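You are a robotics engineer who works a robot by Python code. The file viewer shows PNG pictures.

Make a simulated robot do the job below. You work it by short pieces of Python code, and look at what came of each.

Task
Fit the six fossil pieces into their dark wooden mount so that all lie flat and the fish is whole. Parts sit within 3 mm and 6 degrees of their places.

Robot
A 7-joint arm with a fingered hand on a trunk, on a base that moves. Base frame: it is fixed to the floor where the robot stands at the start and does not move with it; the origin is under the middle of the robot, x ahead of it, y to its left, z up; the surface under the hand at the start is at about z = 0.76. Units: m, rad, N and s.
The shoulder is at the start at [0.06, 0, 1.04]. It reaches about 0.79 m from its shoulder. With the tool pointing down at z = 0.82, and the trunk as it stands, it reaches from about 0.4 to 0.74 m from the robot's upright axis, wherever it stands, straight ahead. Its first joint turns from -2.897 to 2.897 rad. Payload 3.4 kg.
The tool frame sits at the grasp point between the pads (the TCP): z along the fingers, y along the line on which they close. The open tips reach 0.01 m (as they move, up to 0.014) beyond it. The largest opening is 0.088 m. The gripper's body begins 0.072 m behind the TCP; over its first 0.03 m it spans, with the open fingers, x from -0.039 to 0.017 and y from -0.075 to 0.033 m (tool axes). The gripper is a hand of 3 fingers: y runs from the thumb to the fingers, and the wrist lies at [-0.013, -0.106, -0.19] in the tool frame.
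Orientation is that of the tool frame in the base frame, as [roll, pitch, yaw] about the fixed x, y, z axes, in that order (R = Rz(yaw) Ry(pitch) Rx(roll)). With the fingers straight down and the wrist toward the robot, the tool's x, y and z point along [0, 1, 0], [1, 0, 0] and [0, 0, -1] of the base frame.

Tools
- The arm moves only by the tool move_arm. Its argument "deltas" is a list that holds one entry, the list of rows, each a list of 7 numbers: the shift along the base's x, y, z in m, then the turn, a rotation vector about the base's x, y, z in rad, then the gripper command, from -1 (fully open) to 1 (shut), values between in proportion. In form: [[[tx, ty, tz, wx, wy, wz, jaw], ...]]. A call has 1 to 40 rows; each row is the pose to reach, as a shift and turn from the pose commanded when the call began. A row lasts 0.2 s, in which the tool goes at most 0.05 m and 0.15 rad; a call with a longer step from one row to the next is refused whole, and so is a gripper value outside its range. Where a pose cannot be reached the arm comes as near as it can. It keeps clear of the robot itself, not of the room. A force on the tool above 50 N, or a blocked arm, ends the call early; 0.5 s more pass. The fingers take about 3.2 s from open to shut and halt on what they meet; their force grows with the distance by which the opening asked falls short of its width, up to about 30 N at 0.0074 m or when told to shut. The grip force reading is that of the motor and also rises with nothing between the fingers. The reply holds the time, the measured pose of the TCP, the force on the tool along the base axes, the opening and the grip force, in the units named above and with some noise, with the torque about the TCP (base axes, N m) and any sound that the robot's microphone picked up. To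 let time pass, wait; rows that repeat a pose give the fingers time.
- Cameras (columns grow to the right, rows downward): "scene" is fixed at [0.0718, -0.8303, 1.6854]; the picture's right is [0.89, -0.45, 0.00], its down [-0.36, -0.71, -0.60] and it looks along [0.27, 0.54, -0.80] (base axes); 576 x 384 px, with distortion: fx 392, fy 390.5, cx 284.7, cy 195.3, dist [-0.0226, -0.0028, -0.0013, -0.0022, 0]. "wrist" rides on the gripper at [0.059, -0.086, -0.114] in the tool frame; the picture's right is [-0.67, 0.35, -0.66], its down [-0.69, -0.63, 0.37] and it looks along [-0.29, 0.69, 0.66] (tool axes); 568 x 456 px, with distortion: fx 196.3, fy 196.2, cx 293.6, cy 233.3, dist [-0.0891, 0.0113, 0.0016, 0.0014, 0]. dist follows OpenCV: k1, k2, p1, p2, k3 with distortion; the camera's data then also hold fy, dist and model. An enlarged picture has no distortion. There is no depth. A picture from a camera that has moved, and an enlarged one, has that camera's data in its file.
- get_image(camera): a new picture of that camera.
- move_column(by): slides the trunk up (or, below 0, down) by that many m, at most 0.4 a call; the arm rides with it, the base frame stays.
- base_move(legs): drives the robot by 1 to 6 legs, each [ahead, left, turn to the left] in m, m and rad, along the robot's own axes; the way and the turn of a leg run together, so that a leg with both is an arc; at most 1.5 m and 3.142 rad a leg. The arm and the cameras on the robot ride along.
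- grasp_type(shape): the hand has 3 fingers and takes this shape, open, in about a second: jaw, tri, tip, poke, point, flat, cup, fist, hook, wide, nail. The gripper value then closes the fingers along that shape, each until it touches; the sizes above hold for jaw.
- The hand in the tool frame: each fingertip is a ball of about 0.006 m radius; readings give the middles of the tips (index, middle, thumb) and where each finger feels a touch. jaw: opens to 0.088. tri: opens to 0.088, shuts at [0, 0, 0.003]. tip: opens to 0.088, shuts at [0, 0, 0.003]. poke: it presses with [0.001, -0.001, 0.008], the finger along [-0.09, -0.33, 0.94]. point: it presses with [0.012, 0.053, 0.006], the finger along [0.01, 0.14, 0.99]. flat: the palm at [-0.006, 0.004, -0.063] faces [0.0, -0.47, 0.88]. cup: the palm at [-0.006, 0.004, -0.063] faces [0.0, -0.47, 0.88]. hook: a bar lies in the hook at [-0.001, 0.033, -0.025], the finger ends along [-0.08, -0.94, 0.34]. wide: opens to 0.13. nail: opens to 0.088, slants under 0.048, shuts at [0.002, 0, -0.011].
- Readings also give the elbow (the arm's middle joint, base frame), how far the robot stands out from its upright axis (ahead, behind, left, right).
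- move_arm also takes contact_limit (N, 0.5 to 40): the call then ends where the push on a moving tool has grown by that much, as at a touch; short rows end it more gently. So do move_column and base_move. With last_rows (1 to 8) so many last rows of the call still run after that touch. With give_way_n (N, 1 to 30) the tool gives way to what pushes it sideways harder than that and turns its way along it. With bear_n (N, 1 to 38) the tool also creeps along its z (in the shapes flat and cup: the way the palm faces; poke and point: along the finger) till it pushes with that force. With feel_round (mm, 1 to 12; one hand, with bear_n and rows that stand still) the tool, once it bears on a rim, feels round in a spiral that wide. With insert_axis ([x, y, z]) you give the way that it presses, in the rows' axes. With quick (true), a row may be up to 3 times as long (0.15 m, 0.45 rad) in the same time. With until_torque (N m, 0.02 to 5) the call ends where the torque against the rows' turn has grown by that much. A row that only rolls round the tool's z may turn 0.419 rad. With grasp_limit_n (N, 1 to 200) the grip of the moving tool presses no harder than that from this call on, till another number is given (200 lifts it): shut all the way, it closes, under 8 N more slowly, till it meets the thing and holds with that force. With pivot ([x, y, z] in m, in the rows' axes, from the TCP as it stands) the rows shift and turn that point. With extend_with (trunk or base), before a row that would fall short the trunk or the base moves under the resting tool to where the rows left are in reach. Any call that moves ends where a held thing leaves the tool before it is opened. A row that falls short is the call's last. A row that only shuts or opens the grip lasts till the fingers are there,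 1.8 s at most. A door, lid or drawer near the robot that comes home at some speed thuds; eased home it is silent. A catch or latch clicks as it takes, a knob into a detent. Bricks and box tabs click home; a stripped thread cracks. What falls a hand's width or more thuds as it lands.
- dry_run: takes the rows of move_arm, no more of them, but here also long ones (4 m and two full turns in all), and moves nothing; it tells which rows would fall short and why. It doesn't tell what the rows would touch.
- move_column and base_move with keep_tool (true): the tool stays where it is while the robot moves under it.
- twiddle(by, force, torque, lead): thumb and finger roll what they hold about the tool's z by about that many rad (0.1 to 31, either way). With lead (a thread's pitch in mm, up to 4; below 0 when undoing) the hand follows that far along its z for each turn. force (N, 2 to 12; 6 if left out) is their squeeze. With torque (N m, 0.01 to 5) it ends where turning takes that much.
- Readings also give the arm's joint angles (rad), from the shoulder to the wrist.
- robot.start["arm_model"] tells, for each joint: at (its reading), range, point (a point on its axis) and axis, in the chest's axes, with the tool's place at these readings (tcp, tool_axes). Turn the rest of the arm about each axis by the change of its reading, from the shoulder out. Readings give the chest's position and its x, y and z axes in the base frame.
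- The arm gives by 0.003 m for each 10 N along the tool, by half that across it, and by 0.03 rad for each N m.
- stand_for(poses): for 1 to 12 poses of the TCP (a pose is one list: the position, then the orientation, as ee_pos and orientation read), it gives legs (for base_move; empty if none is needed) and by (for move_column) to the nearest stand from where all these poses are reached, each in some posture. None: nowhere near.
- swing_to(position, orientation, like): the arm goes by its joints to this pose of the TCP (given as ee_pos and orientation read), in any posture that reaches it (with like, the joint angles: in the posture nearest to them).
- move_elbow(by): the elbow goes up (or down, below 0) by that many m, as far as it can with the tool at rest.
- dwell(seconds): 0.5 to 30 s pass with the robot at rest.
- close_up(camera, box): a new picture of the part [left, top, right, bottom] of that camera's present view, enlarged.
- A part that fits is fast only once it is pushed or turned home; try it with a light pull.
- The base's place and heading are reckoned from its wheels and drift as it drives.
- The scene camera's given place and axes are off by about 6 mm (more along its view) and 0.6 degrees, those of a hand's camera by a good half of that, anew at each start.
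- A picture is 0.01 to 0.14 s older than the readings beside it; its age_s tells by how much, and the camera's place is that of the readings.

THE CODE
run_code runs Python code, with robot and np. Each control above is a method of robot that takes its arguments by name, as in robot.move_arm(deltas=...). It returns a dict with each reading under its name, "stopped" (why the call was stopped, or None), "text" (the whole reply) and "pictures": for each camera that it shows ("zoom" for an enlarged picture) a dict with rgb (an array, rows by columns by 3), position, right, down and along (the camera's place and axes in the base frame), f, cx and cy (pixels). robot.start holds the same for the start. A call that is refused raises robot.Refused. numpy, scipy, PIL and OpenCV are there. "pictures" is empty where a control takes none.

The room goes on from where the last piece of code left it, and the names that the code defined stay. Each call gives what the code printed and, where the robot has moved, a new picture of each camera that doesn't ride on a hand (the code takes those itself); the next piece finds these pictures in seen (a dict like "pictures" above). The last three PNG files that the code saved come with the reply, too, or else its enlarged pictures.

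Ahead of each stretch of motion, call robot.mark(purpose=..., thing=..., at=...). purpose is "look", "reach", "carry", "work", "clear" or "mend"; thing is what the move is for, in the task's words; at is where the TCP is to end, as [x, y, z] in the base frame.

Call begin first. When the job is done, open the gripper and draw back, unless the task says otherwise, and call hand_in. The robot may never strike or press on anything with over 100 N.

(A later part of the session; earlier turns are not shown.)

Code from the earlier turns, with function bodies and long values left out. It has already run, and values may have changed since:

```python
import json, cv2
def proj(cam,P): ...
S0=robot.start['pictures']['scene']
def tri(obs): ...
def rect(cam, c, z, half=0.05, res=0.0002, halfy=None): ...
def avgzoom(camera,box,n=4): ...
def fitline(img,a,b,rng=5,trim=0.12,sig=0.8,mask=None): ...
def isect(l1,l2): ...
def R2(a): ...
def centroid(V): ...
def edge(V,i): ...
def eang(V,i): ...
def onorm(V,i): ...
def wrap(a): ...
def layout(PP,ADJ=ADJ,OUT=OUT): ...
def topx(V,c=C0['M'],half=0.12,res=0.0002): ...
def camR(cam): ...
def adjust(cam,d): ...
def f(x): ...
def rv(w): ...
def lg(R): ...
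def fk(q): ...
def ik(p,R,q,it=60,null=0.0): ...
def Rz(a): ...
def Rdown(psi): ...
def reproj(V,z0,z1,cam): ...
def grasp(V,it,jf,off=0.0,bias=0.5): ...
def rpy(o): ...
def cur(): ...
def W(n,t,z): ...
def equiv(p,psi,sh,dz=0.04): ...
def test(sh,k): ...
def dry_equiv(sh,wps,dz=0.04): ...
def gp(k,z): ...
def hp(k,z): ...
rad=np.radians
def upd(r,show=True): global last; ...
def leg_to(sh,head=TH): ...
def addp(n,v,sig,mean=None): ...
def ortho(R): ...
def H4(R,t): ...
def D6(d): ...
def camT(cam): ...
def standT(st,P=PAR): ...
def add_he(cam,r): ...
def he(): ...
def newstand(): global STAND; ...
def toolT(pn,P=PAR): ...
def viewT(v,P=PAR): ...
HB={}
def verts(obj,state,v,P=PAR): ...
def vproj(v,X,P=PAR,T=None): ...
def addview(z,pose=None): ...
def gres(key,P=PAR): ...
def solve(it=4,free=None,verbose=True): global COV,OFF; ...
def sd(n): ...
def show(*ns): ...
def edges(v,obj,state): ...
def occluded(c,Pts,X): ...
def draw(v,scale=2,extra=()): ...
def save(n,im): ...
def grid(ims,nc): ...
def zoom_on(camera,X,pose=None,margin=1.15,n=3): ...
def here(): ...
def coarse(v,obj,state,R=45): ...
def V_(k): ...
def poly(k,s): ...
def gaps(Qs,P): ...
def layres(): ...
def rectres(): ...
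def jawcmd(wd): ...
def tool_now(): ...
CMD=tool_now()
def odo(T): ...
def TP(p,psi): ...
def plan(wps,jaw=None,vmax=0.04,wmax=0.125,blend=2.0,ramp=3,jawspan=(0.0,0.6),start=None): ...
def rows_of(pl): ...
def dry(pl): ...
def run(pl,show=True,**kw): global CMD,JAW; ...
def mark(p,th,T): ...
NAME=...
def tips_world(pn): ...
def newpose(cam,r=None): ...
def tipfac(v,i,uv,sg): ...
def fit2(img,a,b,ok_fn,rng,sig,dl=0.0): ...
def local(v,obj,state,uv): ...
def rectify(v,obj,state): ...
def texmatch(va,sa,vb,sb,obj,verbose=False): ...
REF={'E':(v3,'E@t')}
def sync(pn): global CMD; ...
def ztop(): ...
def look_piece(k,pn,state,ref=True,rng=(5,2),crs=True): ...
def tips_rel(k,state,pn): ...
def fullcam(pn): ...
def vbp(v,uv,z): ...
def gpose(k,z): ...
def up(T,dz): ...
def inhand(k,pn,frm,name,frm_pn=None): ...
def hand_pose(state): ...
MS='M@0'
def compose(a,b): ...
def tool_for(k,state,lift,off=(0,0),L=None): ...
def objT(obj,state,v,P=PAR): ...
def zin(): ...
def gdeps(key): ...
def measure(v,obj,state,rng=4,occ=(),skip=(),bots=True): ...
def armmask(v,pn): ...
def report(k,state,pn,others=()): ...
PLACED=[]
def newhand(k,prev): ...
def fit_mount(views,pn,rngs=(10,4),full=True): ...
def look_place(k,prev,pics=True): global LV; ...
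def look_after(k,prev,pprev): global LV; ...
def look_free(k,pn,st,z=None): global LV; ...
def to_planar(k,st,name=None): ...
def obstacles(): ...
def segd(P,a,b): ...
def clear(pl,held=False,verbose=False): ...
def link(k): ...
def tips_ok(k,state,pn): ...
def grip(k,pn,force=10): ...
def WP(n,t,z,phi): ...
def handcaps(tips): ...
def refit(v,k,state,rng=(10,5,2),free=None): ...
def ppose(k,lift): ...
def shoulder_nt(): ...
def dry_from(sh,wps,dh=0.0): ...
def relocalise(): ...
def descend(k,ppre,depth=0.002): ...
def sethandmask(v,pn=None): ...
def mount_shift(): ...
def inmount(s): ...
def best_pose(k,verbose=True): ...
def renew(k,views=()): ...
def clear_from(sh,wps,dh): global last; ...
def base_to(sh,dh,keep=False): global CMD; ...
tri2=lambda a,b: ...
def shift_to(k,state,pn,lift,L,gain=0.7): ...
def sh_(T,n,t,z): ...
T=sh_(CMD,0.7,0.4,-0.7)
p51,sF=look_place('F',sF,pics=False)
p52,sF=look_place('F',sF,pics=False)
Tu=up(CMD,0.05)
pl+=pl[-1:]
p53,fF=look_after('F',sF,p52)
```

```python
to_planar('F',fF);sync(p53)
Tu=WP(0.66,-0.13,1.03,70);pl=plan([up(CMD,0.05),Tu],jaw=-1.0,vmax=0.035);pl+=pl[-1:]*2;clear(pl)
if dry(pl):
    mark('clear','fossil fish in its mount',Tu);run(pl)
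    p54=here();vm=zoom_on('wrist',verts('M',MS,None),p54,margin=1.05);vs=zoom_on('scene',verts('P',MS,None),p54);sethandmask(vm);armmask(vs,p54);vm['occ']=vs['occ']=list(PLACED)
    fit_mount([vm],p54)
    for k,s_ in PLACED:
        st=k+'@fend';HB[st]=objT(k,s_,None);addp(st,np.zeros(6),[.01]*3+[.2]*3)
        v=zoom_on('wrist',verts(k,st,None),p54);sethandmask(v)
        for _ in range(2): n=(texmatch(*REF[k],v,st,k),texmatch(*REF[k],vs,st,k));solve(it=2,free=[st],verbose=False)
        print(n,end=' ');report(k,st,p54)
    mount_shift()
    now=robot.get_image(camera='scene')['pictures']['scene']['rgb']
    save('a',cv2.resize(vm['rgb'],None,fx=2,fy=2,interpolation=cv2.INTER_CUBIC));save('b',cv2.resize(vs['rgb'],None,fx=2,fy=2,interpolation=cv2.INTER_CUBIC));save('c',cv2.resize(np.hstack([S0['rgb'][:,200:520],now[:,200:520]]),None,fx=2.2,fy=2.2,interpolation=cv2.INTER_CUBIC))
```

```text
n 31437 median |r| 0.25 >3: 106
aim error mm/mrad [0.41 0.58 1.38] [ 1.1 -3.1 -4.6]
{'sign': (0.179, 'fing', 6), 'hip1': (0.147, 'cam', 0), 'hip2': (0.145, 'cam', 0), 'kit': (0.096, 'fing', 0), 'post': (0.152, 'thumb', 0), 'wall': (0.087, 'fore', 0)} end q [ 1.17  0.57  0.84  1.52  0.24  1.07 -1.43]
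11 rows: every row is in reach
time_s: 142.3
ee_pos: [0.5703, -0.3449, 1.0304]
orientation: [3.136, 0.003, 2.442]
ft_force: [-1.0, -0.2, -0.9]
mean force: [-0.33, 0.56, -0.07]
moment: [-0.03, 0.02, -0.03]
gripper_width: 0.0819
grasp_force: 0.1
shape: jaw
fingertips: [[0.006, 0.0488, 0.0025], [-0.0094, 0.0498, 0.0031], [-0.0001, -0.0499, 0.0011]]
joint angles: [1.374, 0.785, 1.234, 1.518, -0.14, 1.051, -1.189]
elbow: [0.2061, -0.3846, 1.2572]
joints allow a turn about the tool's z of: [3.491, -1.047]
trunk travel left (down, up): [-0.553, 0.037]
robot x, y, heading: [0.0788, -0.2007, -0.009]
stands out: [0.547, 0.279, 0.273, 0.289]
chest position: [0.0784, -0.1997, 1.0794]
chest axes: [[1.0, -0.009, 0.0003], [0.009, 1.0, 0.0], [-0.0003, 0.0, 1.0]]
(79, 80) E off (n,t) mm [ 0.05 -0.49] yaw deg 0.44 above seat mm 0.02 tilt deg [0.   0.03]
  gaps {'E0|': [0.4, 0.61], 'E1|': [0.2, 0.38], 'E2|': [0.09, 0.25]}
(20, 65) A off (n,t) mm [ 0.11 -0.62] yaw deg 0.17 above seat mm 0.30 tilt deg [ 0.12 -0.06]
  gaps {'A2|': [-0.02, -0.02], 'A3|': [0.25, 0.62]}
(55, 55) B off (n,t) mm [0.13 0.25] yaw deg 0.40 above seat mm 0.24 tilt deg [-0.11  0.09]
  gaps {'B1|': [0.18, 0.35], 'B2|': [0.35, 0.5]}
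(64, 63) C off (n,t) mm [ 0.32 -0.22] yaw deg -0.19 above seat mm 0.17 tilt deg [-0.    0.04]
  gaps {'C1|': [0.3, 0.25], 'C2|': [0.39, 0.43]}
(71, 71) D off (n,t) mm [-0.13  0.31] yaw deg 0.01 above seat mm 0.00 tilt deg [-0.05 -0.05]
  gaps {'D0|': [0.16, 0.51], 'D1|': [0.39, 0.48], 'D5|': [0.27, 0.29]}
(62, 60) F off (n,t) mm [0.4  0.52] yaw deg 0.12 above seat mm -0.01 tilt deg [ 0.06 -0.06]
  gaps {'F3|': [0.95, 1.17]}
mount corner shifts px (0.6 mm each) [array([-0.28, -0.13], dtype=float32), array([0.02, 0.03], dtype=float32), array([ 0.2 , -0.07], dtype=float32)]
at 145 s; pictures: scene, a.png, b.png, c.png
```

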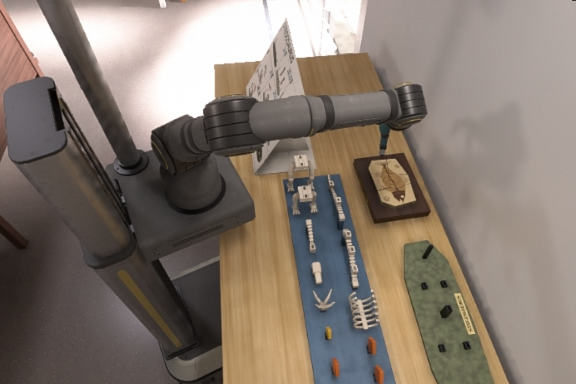

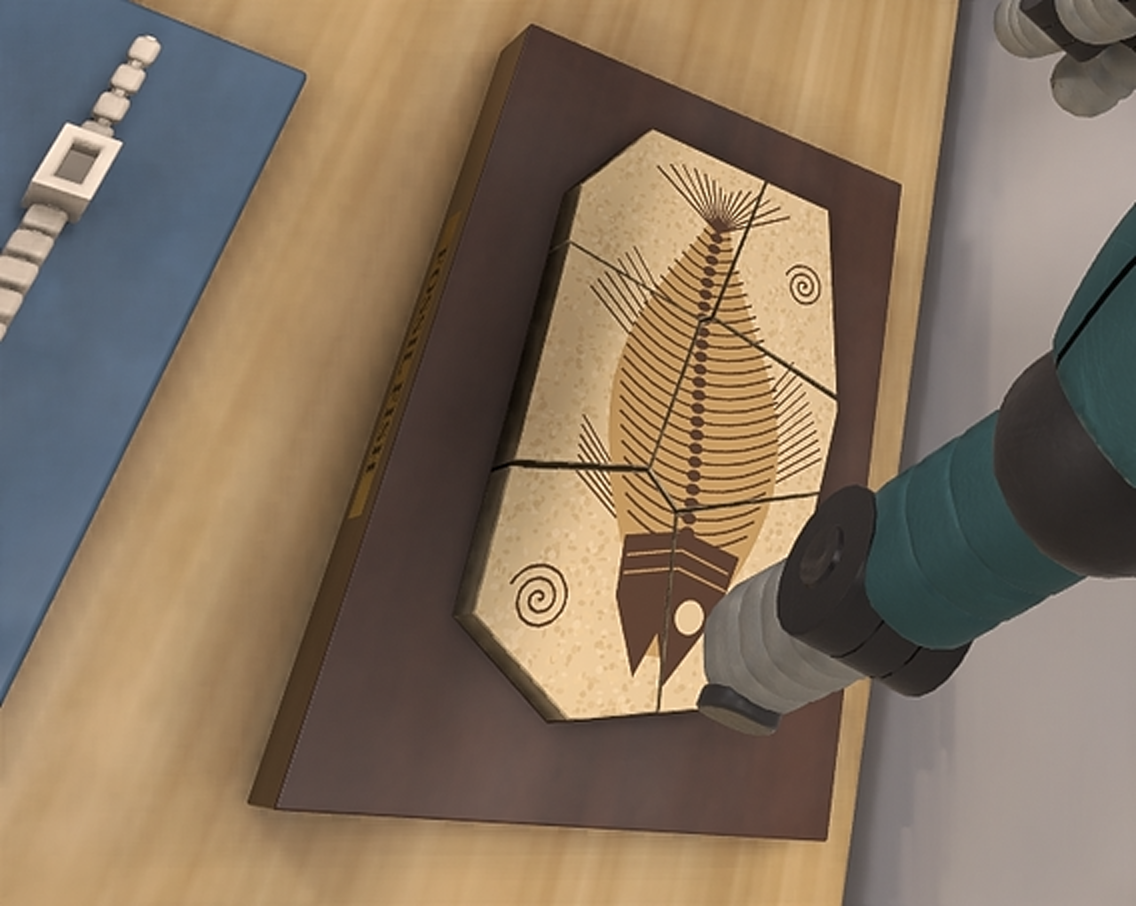

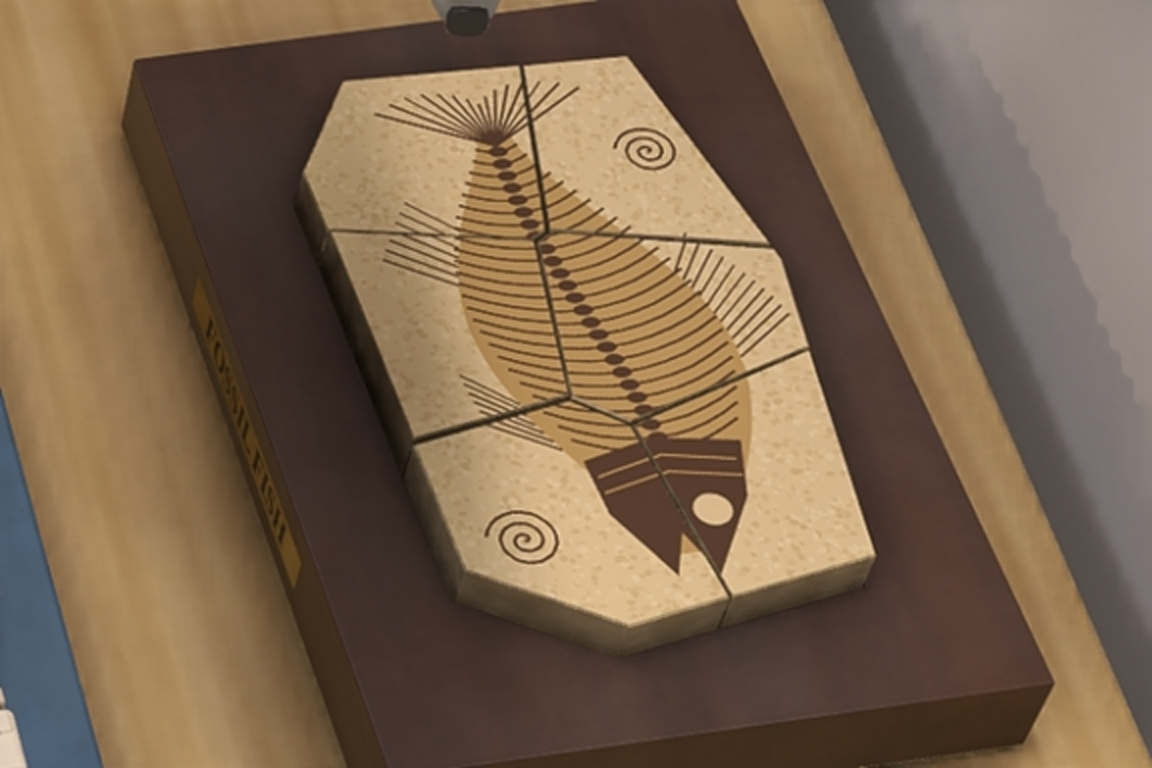

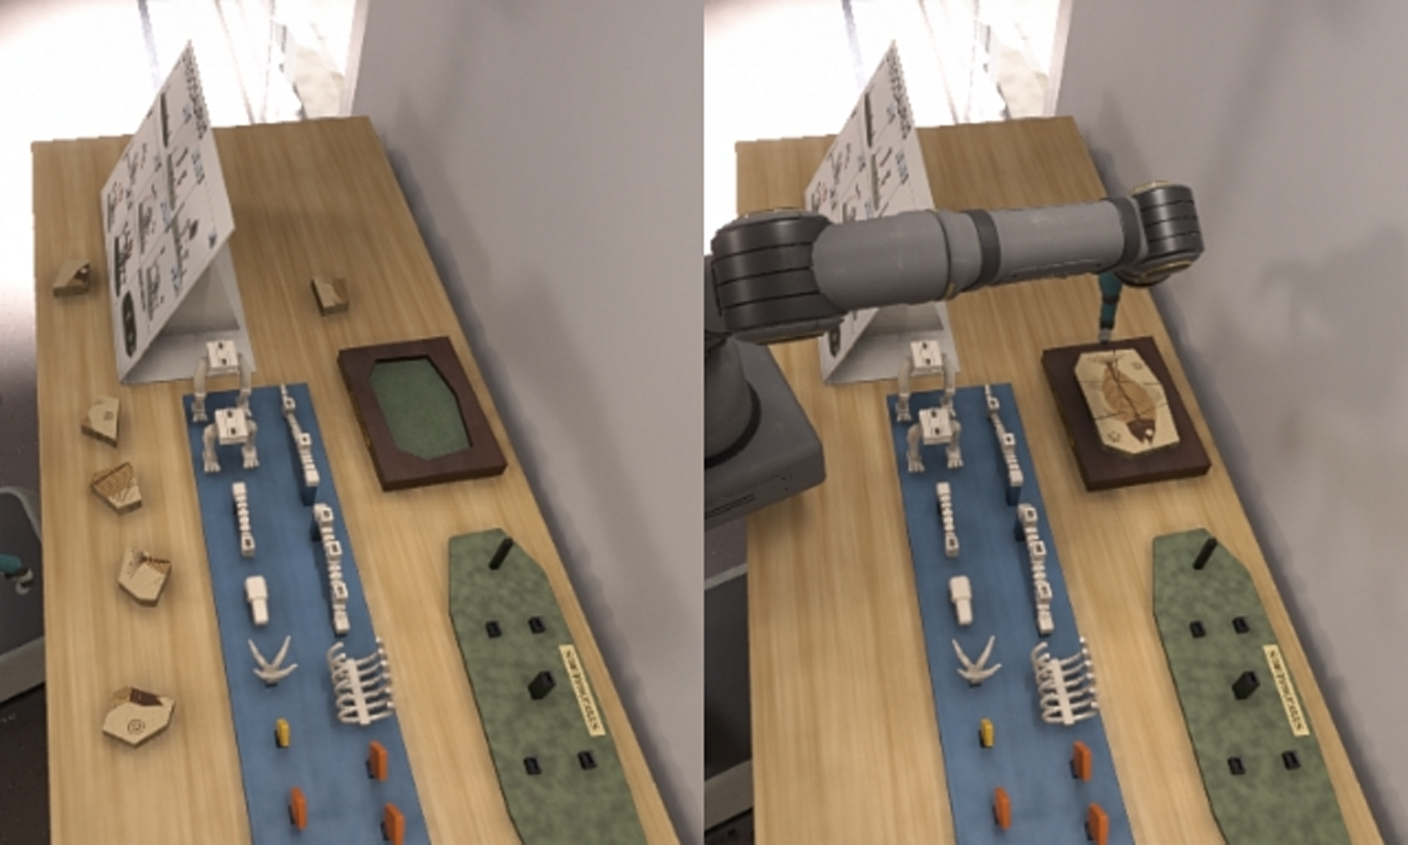

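Request:
hand_in()

```text
Handed in.
```

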